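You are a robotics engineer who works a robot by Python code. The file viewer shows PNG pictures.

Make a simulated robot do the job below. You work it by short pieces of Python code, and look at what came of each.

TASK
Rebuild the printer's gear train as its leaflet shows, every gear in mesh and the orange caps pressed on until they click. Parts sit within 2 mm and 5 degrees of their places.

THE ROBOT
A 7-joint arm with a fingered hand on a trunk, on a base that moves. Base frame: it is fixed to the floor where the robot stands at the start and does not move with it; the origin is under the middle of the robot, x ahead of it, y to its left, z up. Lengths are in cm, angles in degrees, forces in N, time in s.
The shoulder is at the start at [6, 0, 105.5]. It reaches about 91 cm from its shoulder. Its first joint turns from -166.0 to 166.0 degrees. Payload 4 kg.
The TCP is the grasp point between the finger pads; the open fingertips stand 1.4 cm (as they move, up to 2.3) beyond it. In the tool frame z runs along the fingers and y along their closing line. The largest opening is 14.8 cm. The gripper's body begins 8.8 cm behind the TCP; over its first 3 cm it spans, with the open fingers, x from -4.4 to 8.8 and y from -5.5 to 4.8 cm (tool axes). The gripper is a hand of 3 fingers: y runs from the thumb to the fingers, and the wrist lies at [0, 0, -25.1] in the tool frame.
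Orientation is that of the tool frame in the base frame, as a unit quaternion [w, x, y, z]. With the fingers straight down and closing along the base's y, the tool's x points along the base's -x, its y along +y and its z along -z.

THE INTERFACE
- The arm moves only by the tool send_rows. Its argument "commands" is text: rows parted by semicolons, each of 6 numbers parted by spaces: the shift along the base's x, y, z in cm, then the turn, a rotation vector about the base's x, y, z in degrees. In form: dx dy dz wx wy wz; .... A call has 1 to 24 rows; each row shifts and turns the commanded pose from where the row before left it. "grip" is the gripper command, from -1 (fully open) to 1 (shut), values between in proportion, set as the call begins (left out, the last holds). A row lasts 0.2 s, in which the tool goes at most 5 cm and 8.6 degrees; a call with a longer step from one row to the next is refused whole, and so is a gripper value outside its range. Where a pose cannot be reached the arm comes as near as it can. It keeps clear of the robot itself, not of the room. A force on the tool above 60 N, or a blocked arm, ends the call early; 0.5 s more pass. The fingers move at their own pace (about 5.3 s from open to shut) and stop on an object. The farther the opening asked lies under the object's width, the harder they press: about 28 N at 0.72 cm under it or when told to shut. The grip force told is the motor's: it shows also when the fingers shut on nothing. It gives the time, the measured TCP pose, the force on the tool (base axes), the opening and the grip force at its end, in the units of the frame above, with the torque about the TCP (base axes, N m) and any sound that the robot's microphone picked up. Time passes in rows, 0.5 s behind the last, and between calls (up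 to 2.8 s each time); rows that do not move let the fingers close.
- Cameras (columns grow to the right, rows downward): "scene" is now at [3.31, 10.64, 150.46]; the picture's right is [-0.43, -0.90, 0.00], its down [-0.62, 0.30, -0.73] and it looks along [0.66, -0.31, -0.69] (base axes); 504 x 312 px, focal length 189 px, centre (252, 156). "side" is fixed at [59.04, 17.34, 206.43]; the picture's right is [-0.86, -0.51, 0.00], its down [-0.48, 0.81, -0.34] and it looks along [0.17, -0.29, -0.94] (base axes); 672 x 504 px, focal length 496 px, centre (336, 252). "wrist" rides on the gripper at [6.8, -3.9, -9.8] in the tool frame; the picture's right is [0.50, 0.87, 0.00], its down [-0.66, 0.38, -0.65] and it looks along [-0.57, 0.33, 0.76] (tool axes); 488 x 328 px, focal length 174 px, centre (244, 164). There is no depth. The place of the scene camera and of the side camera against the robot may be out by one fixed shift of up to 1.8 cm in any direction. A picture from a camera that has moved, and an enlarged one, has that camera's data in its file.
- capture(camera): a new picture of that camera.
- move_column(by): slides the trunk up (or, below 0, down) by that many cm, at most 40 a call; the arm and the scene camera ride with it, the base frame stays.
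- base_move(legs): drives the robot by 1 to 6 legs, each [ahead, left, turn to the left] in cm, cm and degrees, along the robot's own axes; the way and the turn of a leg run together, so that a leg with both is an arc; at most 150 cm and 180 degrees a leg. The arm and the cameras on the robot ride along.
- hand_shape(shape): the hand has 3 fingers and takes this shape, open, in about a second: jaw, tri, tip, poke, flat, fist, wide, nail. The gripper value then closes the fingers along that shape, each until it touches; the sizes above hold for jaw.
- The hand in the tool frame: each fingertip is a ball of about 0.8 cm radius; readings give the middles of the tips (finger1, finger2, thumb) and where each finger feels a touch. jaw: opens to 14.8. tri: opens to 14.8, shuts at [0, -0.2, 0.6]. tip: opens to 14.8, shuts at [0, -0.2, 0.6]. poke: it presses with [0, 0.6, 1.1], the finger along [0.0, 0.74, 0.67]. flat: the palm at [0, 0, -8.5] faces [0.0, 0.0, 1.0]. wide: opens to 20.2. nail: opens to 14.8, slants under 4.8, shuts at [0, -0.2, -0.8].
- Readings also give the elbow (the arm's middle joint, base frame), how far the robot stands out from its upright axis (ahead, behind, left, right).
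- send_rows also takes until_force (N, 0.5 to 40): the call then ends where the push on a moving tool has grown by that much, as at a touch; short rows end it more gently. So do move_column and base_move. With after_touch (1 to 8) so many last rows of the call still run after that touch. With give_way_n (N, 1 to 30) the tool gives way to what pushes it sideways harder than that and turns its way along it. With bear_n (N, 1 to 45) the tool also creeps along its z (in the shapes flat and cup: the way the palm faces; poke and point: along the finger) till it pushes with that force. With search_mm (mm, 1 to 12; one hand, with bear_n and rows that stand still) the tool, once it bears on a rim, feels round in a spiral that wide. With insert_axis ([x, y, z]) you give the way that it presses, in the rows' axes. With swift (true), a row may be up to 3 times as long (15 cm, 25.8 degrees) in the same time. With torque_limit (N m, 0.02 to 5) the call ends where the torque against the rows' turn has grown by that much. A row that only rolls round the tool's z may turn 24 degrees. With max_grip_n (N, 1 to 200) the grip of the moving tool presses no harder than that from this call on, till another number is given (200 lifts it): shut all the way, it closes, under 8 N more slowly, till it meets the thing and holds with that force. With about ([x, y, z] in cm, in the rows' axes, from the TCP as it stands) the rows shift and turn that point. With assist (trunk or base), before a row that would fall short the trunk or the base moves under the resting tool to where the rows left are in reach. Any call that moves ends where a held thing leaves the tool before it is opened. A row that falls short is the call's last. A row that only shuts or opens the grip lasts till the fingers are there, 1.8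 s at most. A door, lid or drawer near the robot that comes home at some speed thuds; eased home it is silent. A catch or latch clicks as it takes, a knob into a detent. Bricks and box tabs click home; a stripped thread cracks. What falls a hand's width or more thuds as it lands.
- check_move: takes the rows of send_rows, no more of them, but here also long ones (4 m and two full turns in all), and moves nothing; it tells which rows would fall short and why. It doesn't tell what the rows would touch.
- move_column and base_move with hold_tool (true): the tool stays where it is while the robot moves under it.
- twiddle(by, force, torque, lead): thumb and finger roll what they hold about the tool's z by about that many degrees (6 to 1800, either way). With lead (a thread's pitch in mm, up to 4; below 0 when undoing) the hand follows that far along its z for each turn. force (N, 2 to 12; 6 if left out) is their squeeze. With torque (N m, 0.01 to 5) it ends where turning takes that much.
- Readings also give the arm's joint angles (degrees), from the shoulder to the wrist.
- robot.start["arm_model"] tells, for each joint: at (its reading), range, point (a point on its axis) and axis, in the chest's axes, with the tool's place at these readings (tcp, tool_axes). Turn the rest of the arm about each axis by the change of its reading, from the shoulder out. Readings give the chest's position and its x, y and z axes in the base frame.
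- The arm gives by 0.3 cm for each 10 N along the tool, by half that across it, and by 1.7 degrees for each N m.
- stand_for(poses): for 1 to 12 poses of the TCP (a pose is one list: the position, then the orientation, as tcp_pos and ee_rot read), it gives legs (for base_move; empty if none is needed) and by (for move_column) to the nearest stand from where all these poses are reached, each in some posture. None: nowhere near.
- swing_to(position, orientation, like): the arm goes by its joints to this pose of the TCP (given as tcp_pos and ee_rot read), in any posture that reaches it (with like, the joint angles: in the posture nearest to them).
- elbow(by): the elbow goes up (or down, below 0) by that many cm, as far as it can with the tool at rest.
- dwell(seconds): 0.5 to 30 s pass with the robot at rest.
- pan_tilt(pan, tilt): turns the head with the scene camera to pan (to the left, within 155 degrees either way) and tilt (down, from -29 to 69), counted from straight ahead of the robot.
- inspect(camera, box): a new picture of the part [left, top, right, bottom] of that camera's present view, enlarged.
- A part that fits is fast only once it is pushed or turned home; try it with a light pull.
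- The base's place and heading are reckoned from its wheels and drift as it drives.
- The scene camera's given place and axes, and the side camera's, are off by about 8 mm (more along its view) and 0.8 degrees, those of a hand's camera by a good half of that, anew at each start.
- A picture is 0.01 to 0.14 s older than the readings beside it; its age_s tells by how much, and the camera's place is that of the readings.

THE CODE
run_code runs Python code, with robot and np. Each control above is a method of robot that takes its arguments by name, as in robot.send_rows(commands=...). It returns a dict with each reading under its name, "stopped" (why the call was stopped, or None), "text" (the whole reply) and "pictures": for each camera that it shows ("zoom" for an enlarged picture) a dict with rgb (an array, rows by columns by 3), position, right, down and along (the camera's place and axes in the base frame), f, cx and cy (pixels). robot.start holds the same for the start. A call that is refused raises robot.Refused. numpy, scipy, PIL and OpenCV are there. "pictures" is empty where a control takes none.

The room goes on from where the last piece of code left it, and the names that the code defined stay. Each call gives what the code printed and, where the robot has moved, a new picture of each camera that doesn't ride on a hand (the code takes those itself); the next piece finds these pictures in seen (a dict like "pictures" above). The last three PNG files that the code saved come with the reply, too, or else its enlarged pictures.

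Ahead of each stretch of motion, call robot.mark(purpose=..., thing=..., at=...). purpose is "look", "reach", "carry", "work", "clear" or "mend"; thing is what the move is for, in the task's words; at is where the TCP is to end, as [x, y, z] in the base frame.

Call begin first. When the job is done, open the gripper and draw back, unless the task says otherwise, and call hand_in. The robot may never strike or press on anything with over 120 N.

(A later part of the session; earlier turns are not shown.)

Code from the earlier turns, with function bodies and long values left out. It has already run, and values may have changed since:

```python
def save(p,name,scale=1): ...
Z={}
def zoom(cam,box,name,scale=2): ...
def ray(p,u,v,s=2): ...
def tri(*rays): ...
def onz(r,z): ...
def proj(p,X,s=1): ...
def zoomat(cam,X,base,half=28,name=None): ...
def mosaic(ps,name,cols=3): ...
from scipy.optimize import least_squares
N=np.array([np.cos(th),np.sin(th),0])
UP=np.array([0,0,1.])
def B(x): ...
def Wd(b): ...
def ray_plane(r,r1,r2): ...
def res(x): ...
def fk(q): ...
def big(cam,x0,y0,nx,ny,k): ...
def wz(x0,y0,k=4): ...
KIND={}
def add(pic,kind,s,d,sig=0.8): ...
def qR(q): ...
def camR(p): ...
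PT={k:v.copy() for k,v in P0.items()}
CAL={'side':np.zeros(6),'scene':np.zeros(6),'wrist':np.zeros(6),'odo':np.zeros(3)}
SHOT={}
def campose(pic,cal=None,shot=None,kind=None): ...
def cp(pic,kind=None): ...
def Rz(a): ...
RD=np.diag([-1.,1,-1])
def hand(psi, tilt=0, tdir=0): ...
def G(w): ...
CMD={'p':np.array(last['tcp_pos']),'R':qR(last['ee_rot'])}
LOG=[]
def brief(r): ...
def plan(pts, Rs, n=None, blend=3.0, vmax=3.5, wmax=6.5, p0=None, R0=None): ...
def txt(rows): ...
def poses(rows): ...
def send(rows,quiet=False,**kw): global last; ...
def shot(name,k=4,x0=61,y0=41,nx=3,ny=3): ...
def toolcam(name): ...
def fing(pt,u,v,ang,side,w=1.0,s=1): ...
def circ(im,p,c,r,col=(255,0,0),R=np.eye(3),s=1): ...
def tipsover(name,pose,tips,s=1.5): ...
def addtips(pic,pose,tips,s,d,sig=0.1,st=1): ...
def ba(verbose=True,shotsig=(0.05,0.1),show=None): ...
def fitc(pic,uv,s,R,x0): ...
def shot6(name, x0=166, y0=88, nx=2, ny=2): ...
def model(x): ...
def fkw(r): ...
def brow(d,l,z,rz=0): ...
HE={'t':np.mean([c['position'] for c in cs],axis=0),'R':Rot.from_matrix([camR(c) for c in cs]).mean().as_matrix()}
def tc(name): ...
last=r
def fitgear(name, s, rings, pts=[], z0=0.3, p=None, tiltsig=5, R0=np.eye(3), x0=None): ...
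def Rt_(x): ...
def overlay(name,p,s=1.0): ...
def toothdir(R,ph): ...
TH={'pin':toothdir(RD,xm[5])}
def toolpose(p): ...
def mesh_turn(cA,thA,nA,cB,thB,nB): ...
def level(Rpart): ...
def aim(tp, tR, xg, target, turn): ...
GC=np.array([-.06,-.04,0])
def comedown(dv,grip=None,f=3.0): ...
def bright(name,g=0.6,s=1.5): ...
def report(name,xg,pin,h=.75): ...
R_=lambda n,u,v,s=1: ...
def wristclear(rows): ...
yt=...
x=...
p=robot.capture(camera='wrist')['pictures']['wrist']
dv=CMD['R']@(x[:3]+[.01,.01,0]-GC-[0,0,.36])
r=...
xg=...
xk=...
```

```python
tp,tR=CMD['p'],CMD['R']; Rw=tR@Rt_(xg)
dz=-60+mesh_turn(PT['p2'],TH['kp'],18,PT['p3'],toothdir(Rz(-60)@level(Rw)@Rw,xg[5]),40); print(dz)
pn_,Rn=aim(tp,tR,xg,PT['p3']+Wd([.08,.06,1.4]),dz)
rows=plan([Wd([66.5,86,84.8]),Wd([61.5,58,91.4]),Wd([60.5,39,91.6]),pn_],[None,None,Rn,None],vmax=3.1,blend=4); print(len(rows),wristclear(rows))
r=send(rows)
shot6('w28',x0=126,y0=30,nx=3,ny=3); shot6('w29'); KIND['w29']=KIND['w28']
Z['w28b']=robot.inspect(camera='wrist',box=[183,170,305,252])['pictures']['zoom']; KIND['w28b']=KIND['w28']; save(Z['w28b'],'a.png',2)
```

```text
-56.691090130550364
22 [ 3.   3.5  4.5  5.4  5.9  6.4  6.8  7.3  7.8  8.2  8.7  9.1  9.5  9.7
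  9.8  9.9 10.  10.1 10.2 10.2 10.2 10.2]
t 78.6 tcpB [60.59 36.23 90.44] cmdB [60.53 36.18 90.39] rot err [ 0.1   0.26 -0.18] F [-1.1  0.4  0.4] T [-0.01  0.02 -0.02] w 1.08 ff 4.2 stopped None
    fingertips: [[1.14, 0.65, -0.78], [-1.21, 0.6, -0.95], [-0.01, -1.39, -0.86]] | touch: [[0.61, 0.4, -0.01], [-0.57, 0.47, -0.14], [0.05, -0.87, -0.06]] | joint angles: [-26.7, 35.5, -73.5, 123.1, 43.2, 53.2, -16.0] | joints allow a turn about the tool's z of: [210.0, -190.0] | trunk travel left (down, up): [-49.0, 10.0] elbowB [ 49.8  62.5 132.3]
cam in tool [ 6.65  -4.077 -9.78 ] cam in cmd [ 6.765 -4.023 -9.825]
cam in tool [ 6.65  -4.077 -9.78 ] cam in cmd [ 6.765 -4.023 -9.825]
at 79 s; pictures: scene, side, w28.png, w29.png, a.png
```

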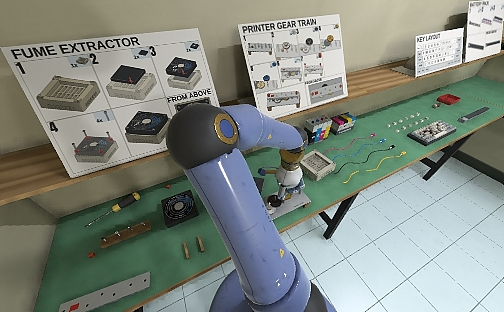

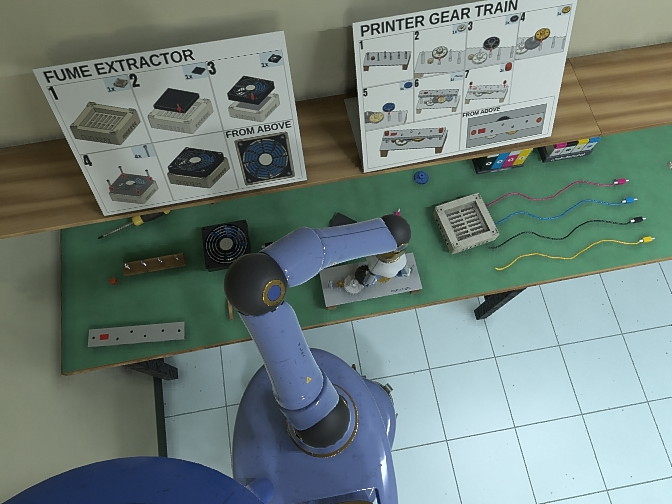

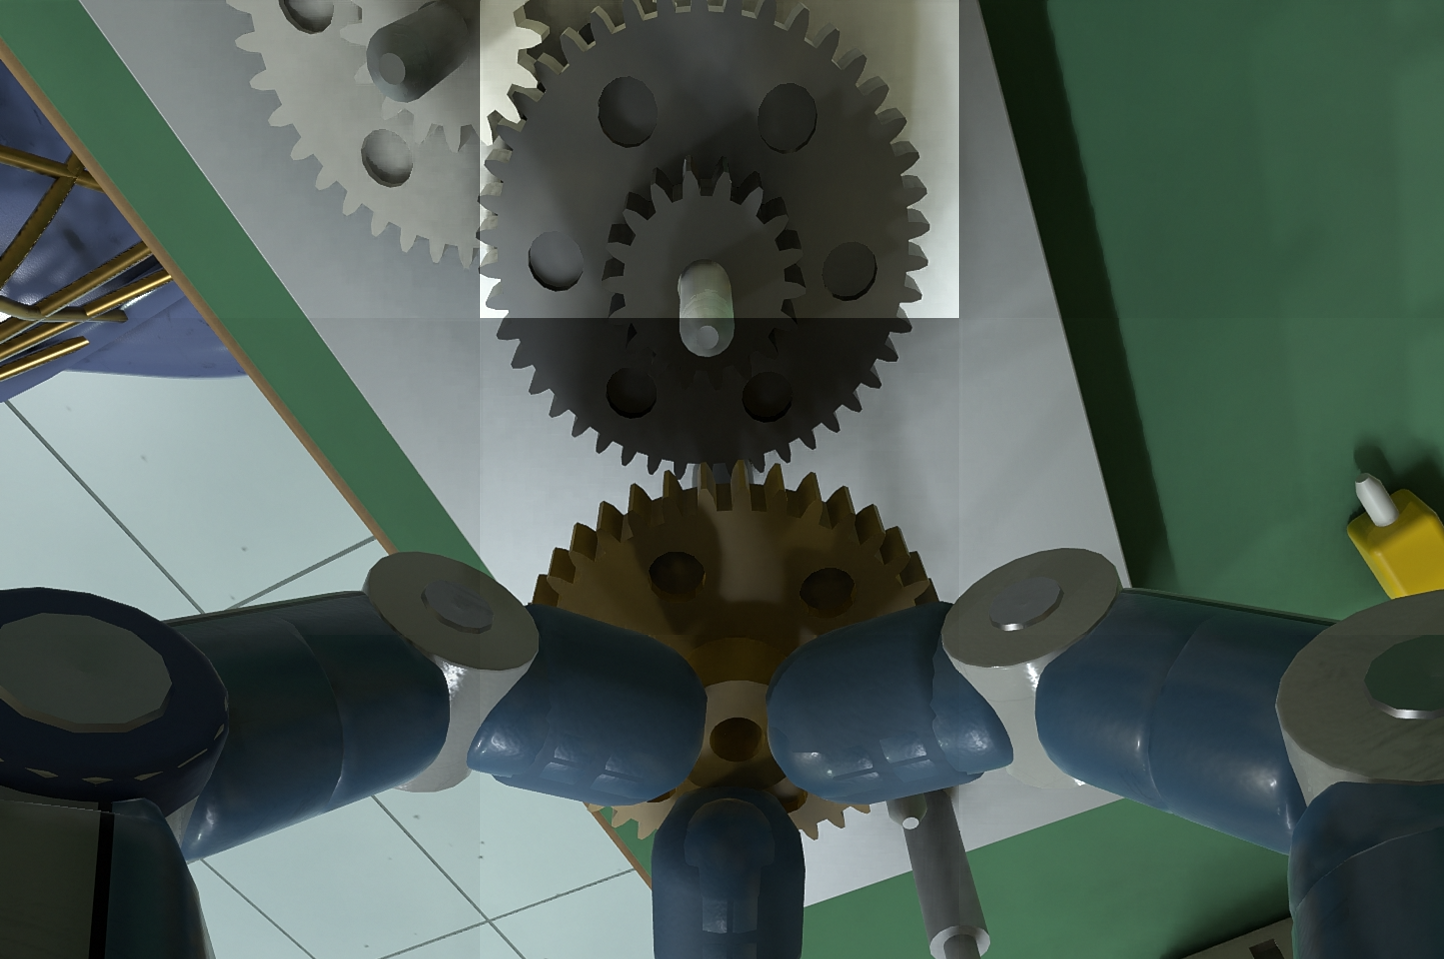

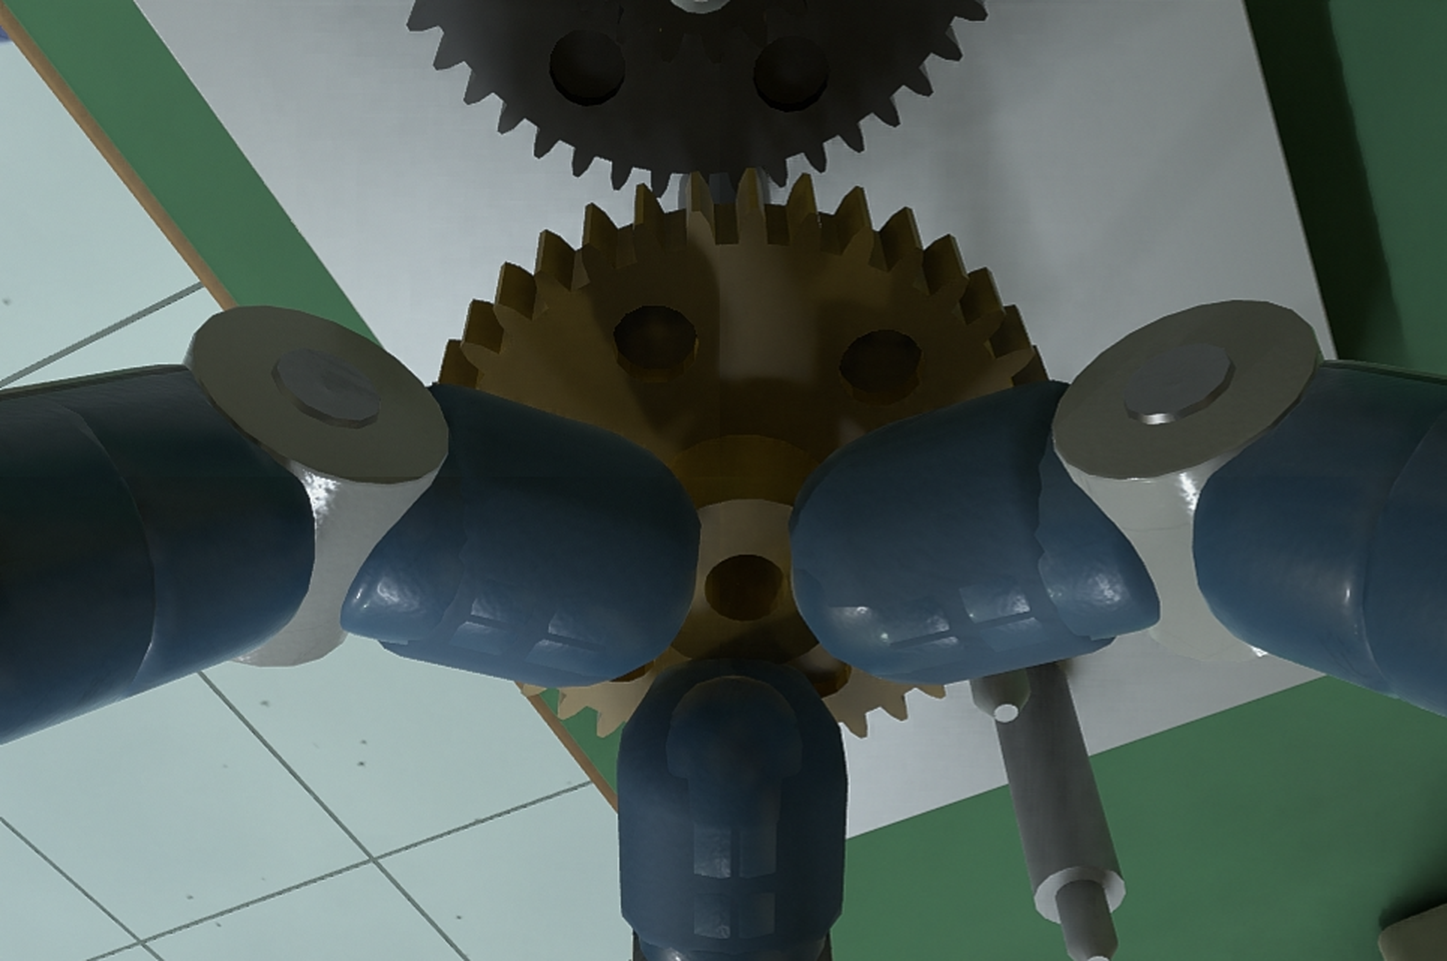

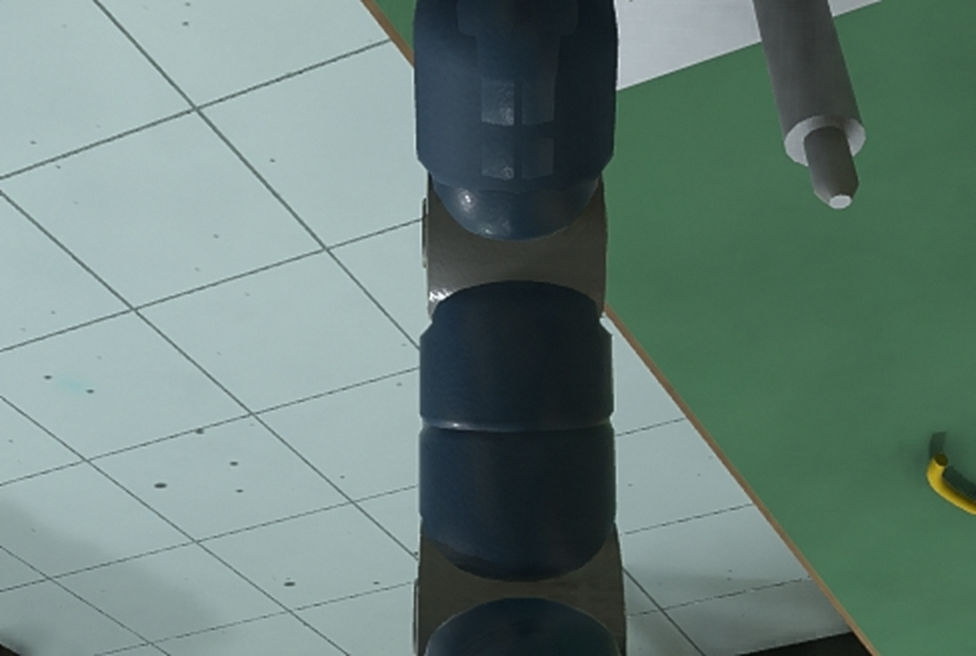

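```python
add('w28',KIND['w28'],1,{'p1':(392,68),'p2':(707,336),'p4':(911,822)},.8); add('w29',KIND['w28'],1.5,{'p4':(1006,713)},.6); add('w28b',KIND['w28'],2,{'p5':(840,201)},.5)
ba(shotsig=(0.08,0.12),show=['p0','p1','p2','p3','p4','p5'])
xg=fitgear('w29',1.5,[([(563,719),(603,736),(864,738),(904,719),(943,697),(524,695)],2.605,40,0),([(472,301),(503,263),(544,230),(590,204),(641,184),(696,173),(752,168),(807,173),(861,186),(910,208),(953,235),(988,268)],2.605,40,-.75)],[(.86,(745,587))])
xk=fitgear('w28',1,[([(930,227),(928,263),(922,298),(911,331),(897,361),(880,388),(860,411),(838,432),(814,448),(789,462),(762,472),(651,474),(624,465),(597,452),(573,436),(551,416),(529,392),(512,367),(497,337),(486,305)],2.855,44,0),([(607,252),(607,291),(622,213),(651,184),(688,170),(727,172),(762,188),(790,218),(803,255),(805,293)],1.225,18,.9)],[],p=cp('w28'),R0=RD,x0=[*PT['p2'][:2],85.8,0,0],tiltsig=1); print(B(xk[:3]))
TH['kp']=toothdir(RD,xk[6])
tp,tR,Rw=report('w28',xg,'p3')
dz=mesh_turn(PT['p2'],TH['kp'],18,PT['p3'],toothdir(level(Rw)@Rw,xg[5]),40); print('turn',dz)
```

```text
side [0.493 0.223 1.101 0.52  0.184 0.03 ] [0.265 0.293 0.142 0.134 0.115 0.081]
scene [ 1.433  0.138  2.353  0.125 -0.22   0.65 ] [0.105 0.089 0.092 0.058 0.075 0.06 ]
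wrist [-0.37   0.626  0.403  0.223 -0.035 -0.069] [0.047 0.048 0.056 0.087 0.082 0.079]
odo [-0.386 -0.438  0.232] [0.062 0.084 0.047]
w24 [ 0.007 -0.109  0.03   0.049 -0.021  0.029]
w25 [ 0.123 -0.022  0.023  0.021  0.028  0.031]
w26 [-0.025 -0.063 -0.017  0.1   -0.037 -0.026]
w28 [0.133 0.028 0.02  0.006 0.041 0.009]
p0 [61.044 48.875 88.768] [0.05 0.04 0.07]
p1 [60.274 42.987 88.509] [0.04 0.03 0.06]
p2 [61.801 39.562 88.513] [0.04 0.03 0.06]
p3 [60.429 36.166 88.503] [0.03 0.03 0.06]
p4 [61.381 31.802 88.51 ] [0.03 0.04 0.06]
p5 [61.041 27.75  88.766] [0.03 0.04 0.06]
a 0.28 ; b 0.61 ; b3 0.00 ; c 0.39 ; c1 0.39 ; c2 0.20 ; d 0.47 ; e 0.44 ; f 0.80 ; fL 0.49 ; fL2 0.22 ; g 0.57 ; w0z 0.56 ; w1 0.88 ; w10 0.80 ; w10L 0.42 ; w10R 0.15 ; w11 0.42 ; w12 0.41 ; w12L 0.40 ; w13 0.57 ; w16 0.32 ; w17 0.09 ; w2 0.27 ; w22 0.27 ; w23 0.39 ; w24 0.21 ; w25 0.51 ; w26 0.03 ; w26c 0.18 ; w26p 0.07 ; w28 0.44 ; w28b 0.24 ; w29 0.69 ; 
fix [-0.5  0.6 -0.3 -1.4 -0.   0.6 -1.2  0.3  0.4  1.5 -1.3  0.3 -0.3  0.8
 -2.1  0.4 -0.6 -0.1 -0.3 -0.3  1.3 -0.1  2.  -1.5  1.8  0.7  0.6 -0.2
 -0.5 -1.6]
w29 face centre [-0.022  0.029  0.575] tilt [ 0.69 -0.26] phase [-2.16] rms 0.82 sd [0.   0.   0.01 0.14 0.14]
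w28 face centre [ 70.676 -19.691  85.811] tilt [-0.56 -0.44] phase [ 0.7 -3.9] rms 1.42 sd [0.01 0.   0.02 0.18 0.18]
[61.787 39.563 85.811]
tool [60.432 36.196 90.567] cmd [60.529 36.181 90.392] bottom - pin [-0.005 -0.031  0.74 ] axis [-0.008 -0.015 -1.   ]
turn -0.6056689323571529
at 79 s; pictures: none, as the robot has not moved
```

```python
pn_,Rn=aim(tp,tR,xg,PT['p3']+Wd([0,.01,0.95]),dz)
rows=list(plan([pn_],[Rn],n=2))+[brow(0,0,-.25)]*4+[brow(0,0,-.3)]*4+[brow(0,0,-.2)]*2+[brow(0,0,-.1)]*8
r=send(rows,until_force=3.0)
shot6('w30',y0=75); bright('w30',.75)
```

```text
t 82.4 tcpB [60.54 36.28 87.  ] cmdB [60.52 36.2  86.45] rot err [0.09 0.43 0.1 ] F [-0.1  0.1  0.4] T [-0.02  0.02  0.  ] w 1.09 ff 4.4 stopped stopped in row 17: the force on the tool changed by as much as was asked; the commanded pose now lies on the row's line, as far along as the tool got
    fingertips: [[1.13, 0.64, -0.96], [-1.07, 0.63, -0.78], [-0.01, -1.39, -0.86]] | touch: [[0.73, 0.19, -0.26], [-0.72, 0.41, -0.08], [0.07, -0.8, -0.23]] | joint angles: [-21.4, 37.8, -66.8, 124.6, 48.3, 49.2, -19.6] | joints allow a turn about the tool's z of: [210.0, -250.0] | trunk travel left (down, up): [-49.0, 10.0] | stopped in row 17: the force on the tool changed by as much as was asked; the commanded pose now lies on the row's line, as far along as the tool got elbowB [ 51.7  61.2 131.4]
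cam in tool [ 6.843 -3.873 -9.871] cam in cmd [ 6.843 -3.873 -9.871]
at 82 s; pictures: scene, side, w30.png
```

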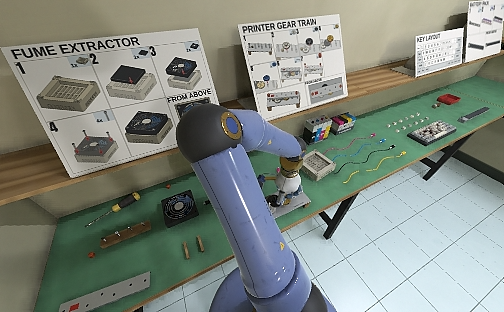

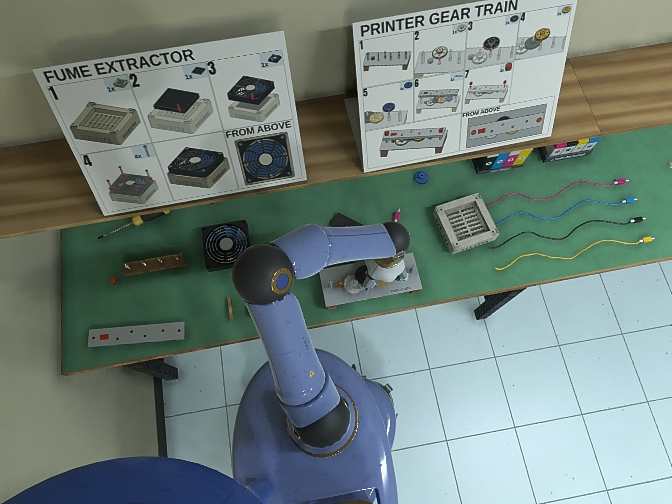

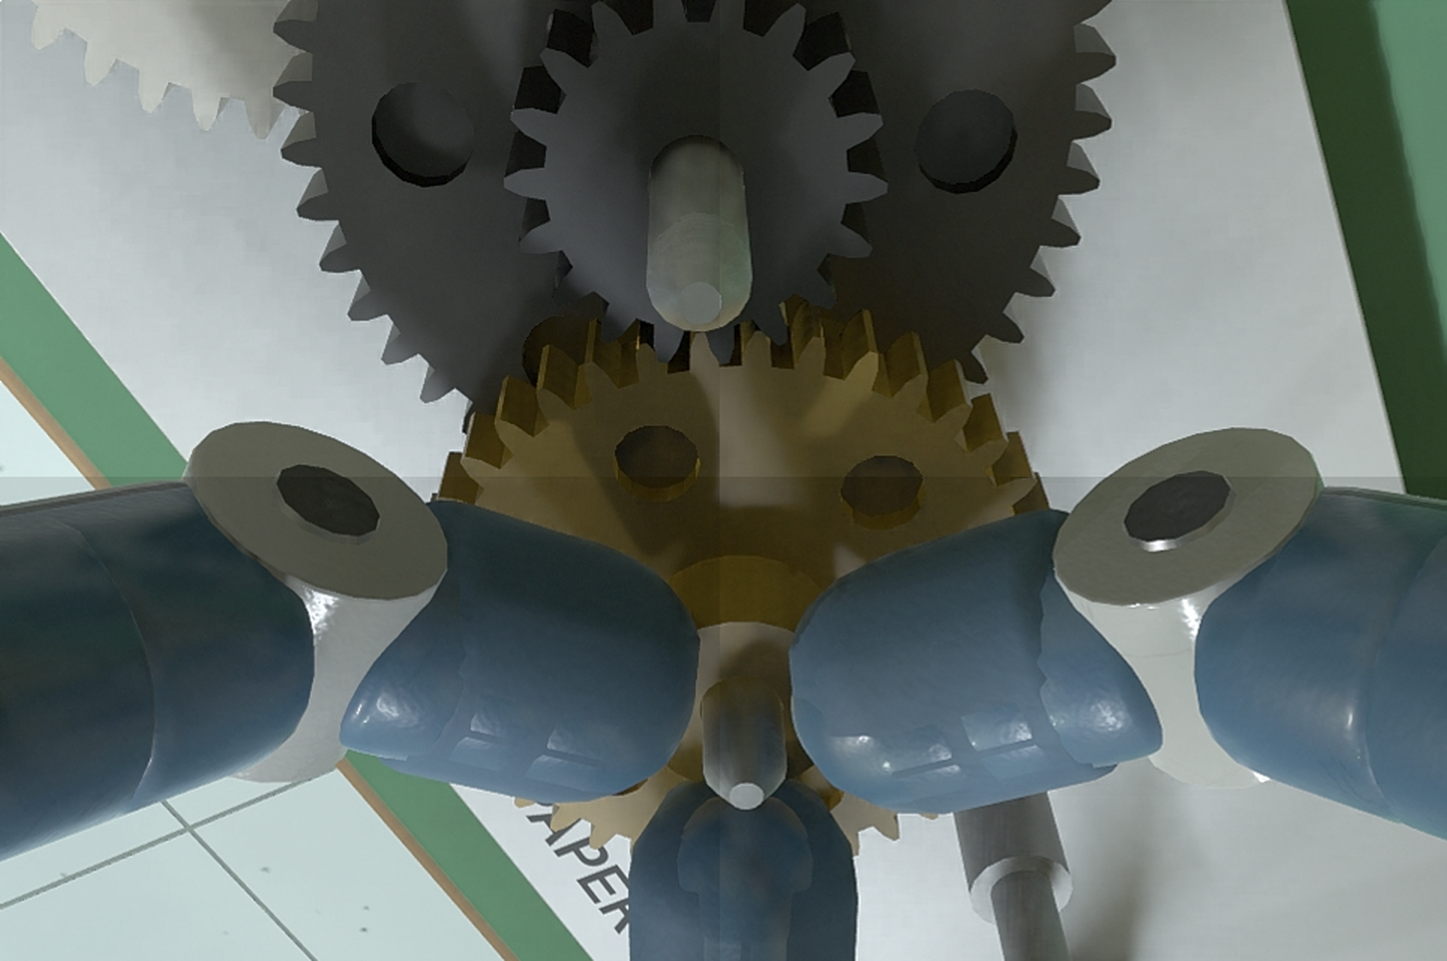

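```python
add('w30',KIND['w30'],1.5,{'p2':(701,303),'p3':(746,796)},.7)
for nm,a,b,s,r_ in [('w6f',(797,309),(985,351),2.5,2.4),('w10',(1055,468),(1458,548),1,1.5),('w28',(1026,603),(1420,677),1,1.3),('w26f',(626,249),(785,280),2,2.24)]:
    print(r_,fing(tc(nm),*a,30,-1,.9,s),fing(tc(nm),*b,30,-1,1.0,s))
T=lambda a,b: B(tri(a,b)[0]).round(2)
OB={}
OB['pinkA']=T(R_('b',1039,141,2),R_('c1',660,288,1.5)); OB['pinkB']=T(R_('b',1008,246,2),R_('c1',664,348,1.5))
OB['yelA']=T(R_('b',1011,381,2),R_('c1',700,426,1.5)); OB['yelB']=T(R_('b',1116,327,2),R_('c1',754,377,1.5))
OB['blkA']=T(R_('b',12,424,2),R_('c2',920,289)); OB['blkB']=T(R_('b',135,401,2),R_('c1',77,586,1.5))
print(OB)
print('housing',[B(onz(R_('c',*uv,2),z)).round(1) for uv,z in [((163,408),80),((254,613),80),((176,378),84.1),((273,586),84.1),((390,311),84.3)]],[B(onz(R_('c1',*uv,1.5),z)).round(1) for uv,z in [((821,271),80),((1000,420),80),((835,216),84.5)]])
for k in ('k0','k1','k2','k3','fa','fb'): print(k,B(PT[k]))
# forearm radius from the side picture at the first stop
rr=LOG[0][2]; A=np.array(rr['chest axes']).T; Pj=np.array(rr['chest position'])+fk(rr['joint angles'])[2]@A.T
ax=(Pj[4]-Pj[5]); ax/=np.linalg.norm(ax)
for uv in [(900,398),(750,403),(600,410),(400,430),(200,463),(880,2),(700,20),(500,36),(300,32),(140,15)]:
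    o,d=R_('a2',*uv,2); n=np.cross(d,ax); n/=np.linalg.norm(n); s_=np.linalg.lstsq(np.array([ax,-d]).T,o-Pj[5],rcond=None)[0][0]; print(uv,round(s_,1),round(abs((o-Pj[5])@n),2))
for uv in [(1222,150),(1215,260),(1165,338),(1190,70)]:
    o,d=R_('a2',*uv,2); print('ball',np.linalg.norm(np.cross(Pj[5]-o,d)).round(2))
```

```text
2.4 (np.float64(4.47), np.float64(-1.86)) (np.float64(6.08), np.float64(-4.78))
1.5 (np.float64(3.68), np.float64(-1.6)) (np.float64(5.5), np.float64(-4.4))
1.3 (np.float64(3.41), np.float64(-1.62)) (np.float64(5.31), np.float64(-4.36))
2.24 (np.float64(4.22), np.float64(-1.72)) (np.float64(6.05), np.float64(-4.74))
{'pinkA': array([80.09, 25.91, 80.88]), 'pinkB': array([76.21, 28.07, 80.95]), 'yelA': array([71.12, 29.14, 80.71]), 'yelB': array([72.39, 24.98, 80.94]), 'blkA': array([76.25, 64.72, 80.97]), 'blkB': array([76.41, 60.3 , 80.68])}
housing [array([77.6, 16.8, 80. ]), array([64.8, 15.1, 80. ]), array([77.6, 16.9, 84.1]), array([64.9, 15. , 84.1]), array([79.2,  4.3, 84.3])] [array([77.7, 16.7, 80. ]), array([64.9, 14.9, 80. ]), array([77.5, 16.8, 84.5])]
k0 [67.541  3.876 84.202]
k1 [66.049 14.166 84.171]
k2 [76.432 15.702 84.114]
k3 [77.894  5.369 84.174]
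fa [76.294 35.808 81.295]
fb [75.056 48.443 81.374]
(900, 398) 2.7 3.38
(750, 403) 6.4 3.23
(600, 410) 9.9 3.12
(400, 430) 14.5 3.15
(200, 463) 18.9 3.39
(880, 2) 2.6 3.38
(700, 20) 7.0 3.2
(500, 36) 11.7 3.08
(300, 32) 16.1 3.29
(140, 15) 19.6 3.66
ball 3.83
ball 3.84
ball 3.81
ball 3.85
at 82 s; pictures: none, as the robot has not moved
```

```python
KIND['wr']=('scene',0,None)
w0=Rz(CAL['odo'][2])@np.array([21.82,-25.14,134.42])+[*CAL['odo'][:2],0]
for uv in [(505,165),(590,171),(405,187)]:
    o,d=R_('wr',*uv,2); print('wrist top radius',np.linalg.norm(np.cross(w0-o,d)).round(2))
KIND['j']=('scene',0,None); o,d=R_('j',245,320,2); print('bracket',B(o+d*(96.3-o@N)/(d@N)))
robot.mark(purpose='clear',thing='yellow gear',at=[float(v) for v in CMD['p']+[0,0,4]])
r=send([brow(0,0,0),brow(0,0,.1),brow(0,0,1.0),brow(0,0,1.6),brow(0,0,1.3)],grip=G(3.0))
shot6('w31',y0=70); bright('w31',.75)
robot.mark(purpose='reach',thing='blue gear',at=[float(v) for v in PT['blue']-[0,0,.55]])
def resync(r):
    global last
    last=r; CMD['p']=np.array(r['tcp_pos']); CMD['R']=qR(r['ee_rot']); brief(r); print(B(r['chest position']),r['robot x, y, heading'])
resync(robot.base_move(legs=[[0,-15,0]]))
resync(robot.move_column(by=-20,hold_tool=True))
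p=robot.capture(camera='wrist')['pictures']['wrist']; save(p,'w.png',2)
```

```text
wrist top radius 3.99
wrist top radius 3.88
wrist top radius 4.11
bracket [ 96.3   113.576  99.406]
t 84.9 tcpB [60.69 36.22 91.  ] cmdB [60.54 36.28 91.  ] rot err [-0.09 -0.07 -0.  ] F [ 0.1  0.2 -0.8] T [-0.02  0.06 -0.03] w 2.91 ff 0.1 stopped None
    fingertips: [[2.06, 1.26, -0.83], [-2.0, 1.08, -0.77], [0.02, -2.3, -0.87]] | joint angles: [-26.4, 34.0, -73.3, 122.7, 41.8, 53.7, -14.7] | joints allow a turn about the tool's z of: [210.0, -190.0] | trunk travel left (down, up): [-49.0, 10.0] elbowB [ 49.5  62.3 132.7]
cam in tool [ 6.789 -3.945 -9.638] cam in cmd [ 6.874 -3.833 -9.63 ]
t 86.5 tcpB [60.47 21.7  90.99] cmdB [60.47 21.7  90.99] rot err [0. 0. 0.] F [-0.  -0.5  0.5] T [-0.01 -0.03  0.03] w 2.91 ff 0.1 stopped None
    fingertips: [[2.06, 1.26, -0.83], [-2.0, 1.08, -0.77], [0.02, -2.3, -0.87]] | joint angles: [-26.2, 34.1, -73.1, 122.7, 41.9, 53.7, -14.7] | trunk travel left (down, up): [-49.0, 10.0] elbowB [ 48.9  47.6 132.6]
[ 23.835  42.111 105.42 ] [47.15, 10.69, -48.9]
t 90.0 tcpB [60.42 21.8  91.13] cmdB [60.42 21.8  91.13] rot err [0. 0. 0.] F [-0.   0.3 -0.4] T [ 0.02 -0.01 -0.01] w 2.91 ff 0.1 stopped None
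    fingertips: [[2.06, 1.26, -0.83], [-2.0, 1.08, -0.77], [0.02, -2.3, -0.87]] | joint angles: [-44.4, 24.6, -98.7, 100.8, 24.7, 83.1, -1.6] | trunk travel left (down, up): [-29.0, 30.0] elbowB [ 41.9  48.9 116.5]
[23.86  42.304 85.61 ] [47.18, 10.72, -48.9]
at 90 s; pictures: scene, side, w31.png, w.png
```

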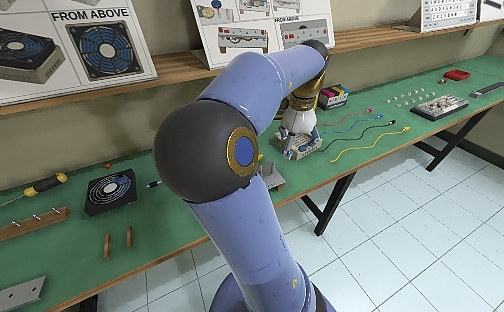

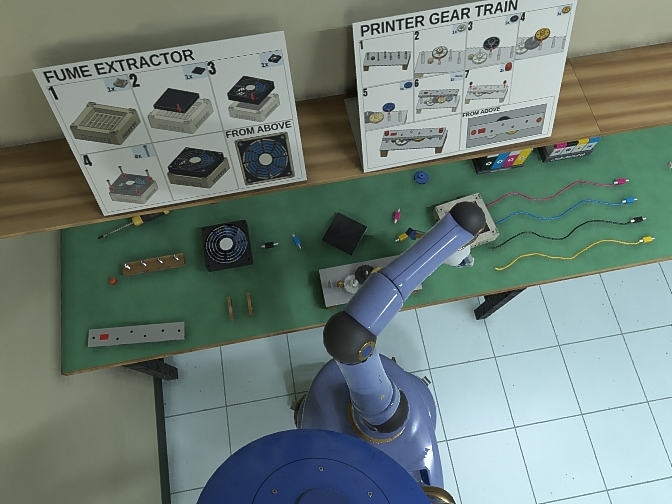

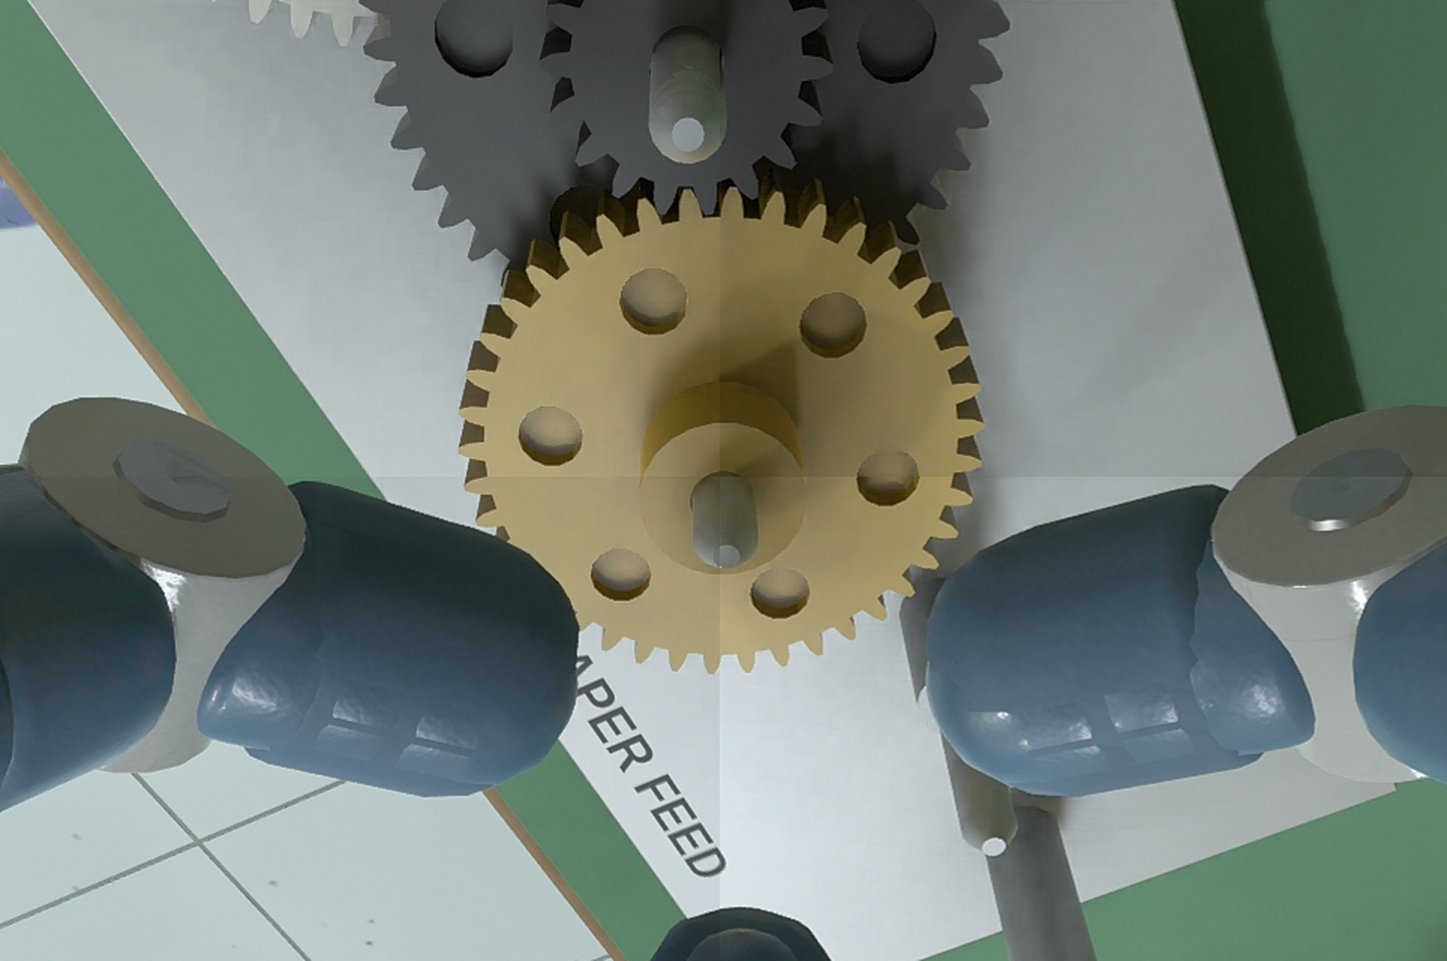

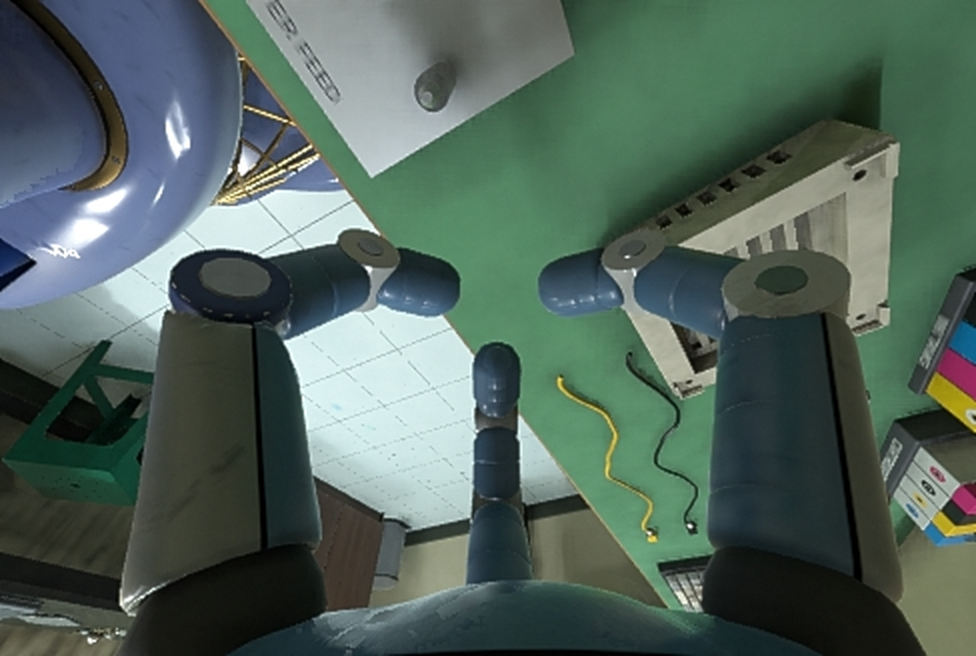

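```python
add('w31',KIND['w31'],1.5,{'p2':(688,134),'p3':(726,556),'p4':(994,846)},.7)
ba(False,shotsig=(0.08,0.12))
xy=fitgear('w31',1.5,[([(459,413),(459,450),(465,487),(476,522),(465,375),(479,337),(499,302),(526,268),(559,238),(598,215),(641,199),(686,190),(732,187),(778,192),(823,205),(864,225),(901,250),(930,281),(953,315),(970,350),(980,388),(983,426),(981,464),(972,500),(957,535),(938,567),(820,655),(785,666),(748,672),(712,673),(675,671),(639,663)],2.605,40,0)],[],p=cp('w31'),R0=RD,x0=[*PT['p3'][:2],86.6,0,0],tiltsig=1); print(B(xy[:3]))
TH['y']=toothdir(RD,xy[5])
Z['w32']=p; KIND['w32']=('wrist',1,'w32')
def pnp(shot,obs,sp=0.5,sy=0.5,st=0.15):
    # obs: (pic, scale, {point:(u,v)}, sigma)
    R0_=campose(obs[0][0],shot={})[0]
    def f(x):
        out=[]
        for pic,s,dd,sg in obs:
            R,t=campose(pic,shot={shot:x}); q=Z[pic]
            for k,uv in dd.items():
                c=(PT[k]-t)@R; out+=list((c[:2]/c[2]*q['f']+[q['cx'],q['cy']]-np.array(uv)/s)/sg)
        w=R0_@x[3:]
        return out+list(x[:3]/sp)+[w[0]/st,w[1]/st,w[2]/sy]
    s=least_squares(f,np.zeros(6)); SHOT[shot]=s.x; print('pnp shift',B(R0_@s.x[:3]),'turn',B(R0_@s.x[3:]),'res',s.fun[:-6].round(1))
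pnp('w32',[('w32',2,{'c2':(371,177),'c3':(575,54),'p5':(426,98),'k2':(859,175)},.5)])
tp,tR=toolpose(cp('w32')); OFF=CMD['p']-tp; print('cmd - true',B(OFF))
def handpts(r_):
    P=[]
    for ang in (30,150,-90):
        e=np.array([np.cos(np.radians(ang)),np.sin(np.radians(ang)),0])
        ch=[(r_,-.8,.85),(r_+2.1,-1.7,1.2),(min(r_+4,6.1),-4.5,1.45),(3.5,-10,1.3)]
        for a,b in zip(ch[:-1],ch[1:]):
            for t in np.linspace(0,1,4):
                c=np.array(a)*(1-t)+np.array(b)*t; P.append([*(e*c[0]+[0,0,c[1]]),c[2]])
    P+=[[0,0,-12,5],[7.3,-4.2,-10.5,1.8]]
    return np.array(P)
BOX={'housing':([64.7,2.3,79],[79.3,17,84.6]),'pink':([76,25.6,79],[80.4,28.5,81.5]),'yel':([70.7,24.7,79],[73,29.4,81.5]),'frame':([56,26,79],[66.1,51,84]),'pins':([59.8,27.2,79],[62.3,49.4,88.8]),'filter':([69,35.5,79],[82.5,48.8,81.4]),'wall':([96.3,-50,0],[99,130,200]),'tanks':([84,-14,79],[96,2,93]),'fan':([71.4,67.4,79],[83.7,79.6,84.5]),'screws':([75.1,85.2,79],[78.2,101.3,83.9]),'bench':([52,-50,70],[97,120,80])}
def clear(rows,r_=2.3,extra=None):
    H=handpts(r_) if extra is None else np.vstack([handpts(r_),extra]); out={k:9 for k in BOX}; sh=[]
    for p,R in poses(rows):
        X=np.array([B(x) for x in p+H[:,:3]@R.T])
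        for k,(lo,hi) in BOX.items():
            out[k]=min(out[k],round(float((np.linalg.norm(X-np.clip(X,lo,hi),axis=1)-H[:,3]).min()),1))
        c=[]
        for back,rad in ((25.1,4.0),(20,4.0),(12,5.0)):
            w=B(p-back*R[:,2]); c.append(np.hypot(max(75.9-w[0],0),max(110.9-w[2],0))-rad)
        sh.append(round(float(min(c)),1))
    print({k:v for k,v in out.items() if v<5},'shelf',sh)
bl=PT['blue']; print(B(bl))
rows=plan([Wd([72,22,89.5]),Wd([83,20.3,86.3]),bl+Wd([-.9,.4,1.3])],[hand(95,18),hand(120,33),hand(120,26)],vmax=2.6,wmax=7,blend=3); print(len(rows)); clear(rows)
print(robot.check_move(commands=txt(rows))['text'])
rows2=np.vstack([rows,plan([bl-[0,0,.55]],[hand(120,10)],n=4,p0=poses(rows)[-1][0],R0=poses(rows)[-1][1])]); clear(rows2); print(robot.check_move(commands=txt(rows2))['text'])
```

```text
w31 face centre [ 67.272 -20.935  86.601] tilt [ 0.2  -0.57] phase [-3.81] rms 0.87 sd [0.01 0.   0.01 0.16 0.15]
[60.445 36.195 86.601]
pnp shift [ 0.086  0.013 -0.043] turn [-0.05   0.057 -0.106] res [-0.8  0.2 -1.3  0.8  1.2 -0.8  0.5  0. ]
cmd - true [ 0.103  0.005 -0.033]
[88.592 17.455 81.731]
16
{'housing': -0.3, 'pins': 2.4, 'bench': 1.4} shelf [11.5, 11.0, 10.2, 9.2, 8.3, 7.4, 6.4, 5.5, 4.8, 4.4, 3.9, 2.9, 1.5, 1.0, 1.2, 1.3]
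every row is in reach
fingertips at the last pose, as now bent (base frame): [[73.7, -52.8, 84.2], [70.6, -55.4, 84.1], [70.1, -51.8, 82.6]]
{'housing': -0.3, 'pins': 2.4, 'wall': 4.0, 'bench': 0.7} shelf [11.5, 11.0, 10.2, 9.2, 8.3, 7.4, 6.4, 5.5, 4.8, 4.4, 3.9, 2.9, 1.5, 1.0, 1.2, 1.3, 1.2, 0.9, 0.9, 1.0]
every row is in reach
fingertips at the last pose, as now bent (base frame): [[74.2, -54.0, 82.1], [71.1, -56.5, 82.1], [70.4, -52.7, 81.5]]
at 90 s; pictures: scene, side
```

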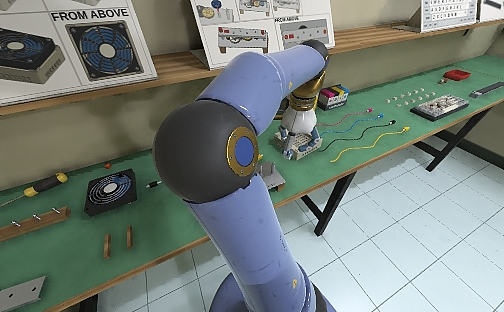

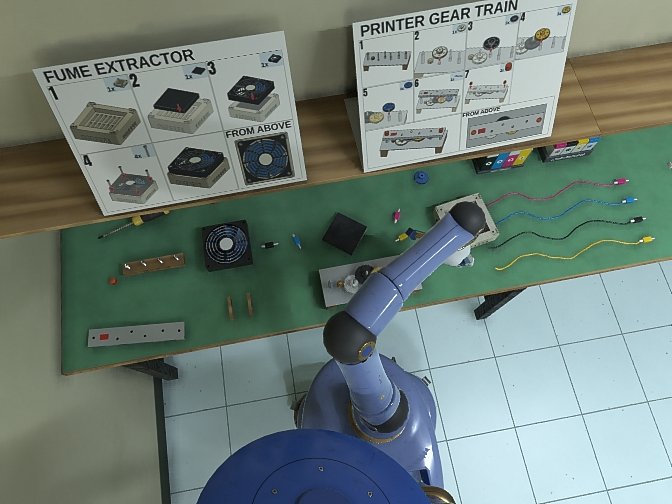

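```python
rows=plan([Wd([72,22.3,88.5]),Wd([82.5,21.8,85.0]),bl+OFF+Wd([-.7,.5,1.1])],[hand(82,16,-10),hand(100,30,-12),hand(100,29,-15)],vmax=2.6,wmax=7,blend=3); print(len(rows)); clear(rows)
rows2=np.vstack([rows,plan([bl-[0,0,.55]],[hand(100,10,-15)],n=4,p0=poses(rows)[-1][0],R0=poses(rows)[-1][1])]); clear(rows2); print(robot.check_move(commands=txt(rows2))['text'])
def armpts(rr):
    A=np.array(rr['chest axes']).T; return np.array(rr['chest position'])+fk(rr['joint angles'])[2]@A.T
def worst_forearm(p,R):
    S=armpts(last)[1]; W=p-25.1*R[:,2]; D=np.linalg.norm(W-S); u=(W-S)/D; a=(33.85**2-32.55**2+D*D)/2/D; h=np.sqrt(33.85**2-a*a)
    up=UP-u*u[2]; up/=np.linalg.norm(up); lf=np.cross(up,u); out=[]
    for sw in (0,20,40):
        E=S+a*u+h*(up*np.cos(np.radians(sw))+lf*np.sin(np.radians(sw))); c=[]
        for s_ in np.arange(0,32.6,1):
            w=B(W+(E-W)*s_/32.55); c.append(np.hypot(max(75.9-w[0],0),max(110.9-w[2],0))-np.interp(s_,[0,16,20,22,32.5],[3.4,3.3,3.7,4.5,5.3]))
        out.append(round(float(min(c)),1))
    return round(float(D),1),out
for p_,R in poses(rows2)[-9:]: print(worst_forearm(p_,R))
```

```text
15
{'housing': 2.2, 'pink': 2.6, 'yel': 3.6, 'frame': 4.3, 'pins': 1.8, 'wall': 4.7, 'bench': 1.0} shelf [11.4, 10.8, 9.7, 8.4, 7.2, 6.1, 5.2, 4.6, 3.8, 3.2, 2.5, 1.8, 1.8, 2.0, 2.1]
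{'housing': 2.2, 'pink': 2.6, 'yel': 3.6, 'frame': 4.3, 'pins': 1.8, 'wall': 2.4, 'bench': 0.7} shelf [11.4, 10.8, 9.7, 8.4, 7.2, 6.1, 5.2, 4.6, 3.8, 3.2, 2.5, 1.8, 1.8, 2.0, 2.1, 1.9, 1.3, 1.0, 1.0]
every row is in reach
fingertips at the last pose, as now bent (base frame): [[74.2, -54.7, 82.1], [70.5, -56.1, 82.0], [71.1, -52.3, 81.5]]
(49.7, [3.1, 3.1, 3.1])
(51.5, [2.4, 2.4, 2.4])
(53.1, [2.4, 2.3, 2.4])
(54.1, [2.4, 2.4, 2.5])
(54.4, [2.4, 2.4, 2.6])
(55.5, [2.0, 2.0, 2.2])
(58.6, [1.1, 1.2, 1.6])
(61.7, [1.3, 1.4, 1.6])
(62.8, [1.6, 1.6, 1.6])
at 90 s; pictures: scene, side
```

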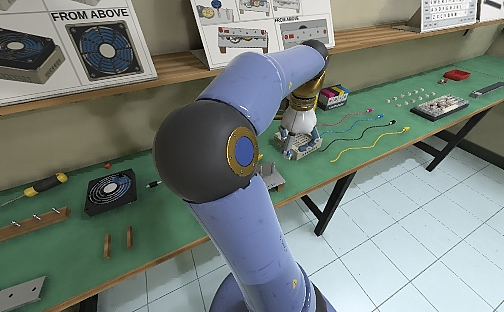

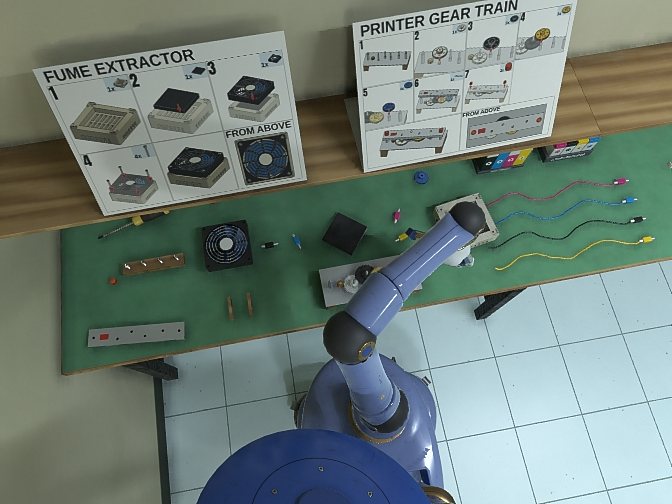

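```python
r=send(rows)
shot6('w33')
Pj=armpts(r); print('wrist',B(Pj[5]),B(CMD['p']-25.1*CMD['R'][:,2]))
C2=robot.capture(camera='scene')['pictures']['scene']
save(zoomat('scene',Pj[5]-[0,0,5],C2,60,'c33'),'a.png',2)
```

```text
t 93.4 tcpB [88.17 17.95 82.69] cmdB [88.   17.96 82.8 ] rot err [-0.28  0.15  0.02] F [ 0.3 -0.1  0.7] T [-0.01 -0.01  0.01] w 2.91 ff 0.1 stopped None
    fingertips: [[2.06, 1.26, -0.83], [-2.0, 1.08, -0.77], [0.02, -2.3, -0.87]] | joint angles: [-11.8, 40.9, -57.3, 82.1, 54.1, 52.4, -37.2] | joints allow a turn about the tool's z of: [210.0, -200.0] | trunk travel left (down, up): [-29.0, 30.0] elbowB [ 53.4  43.7 109.8]
cam in tool [ 6.885 -4.102 -9.74 ] cam in cmd [ 6.964 -4.023 -9.537]
wrist [ 76.456  21.149 104.698] [ 76.241  21.109 104.751]
at 93 s; pictures: scene, side, w33.png, a.png
```

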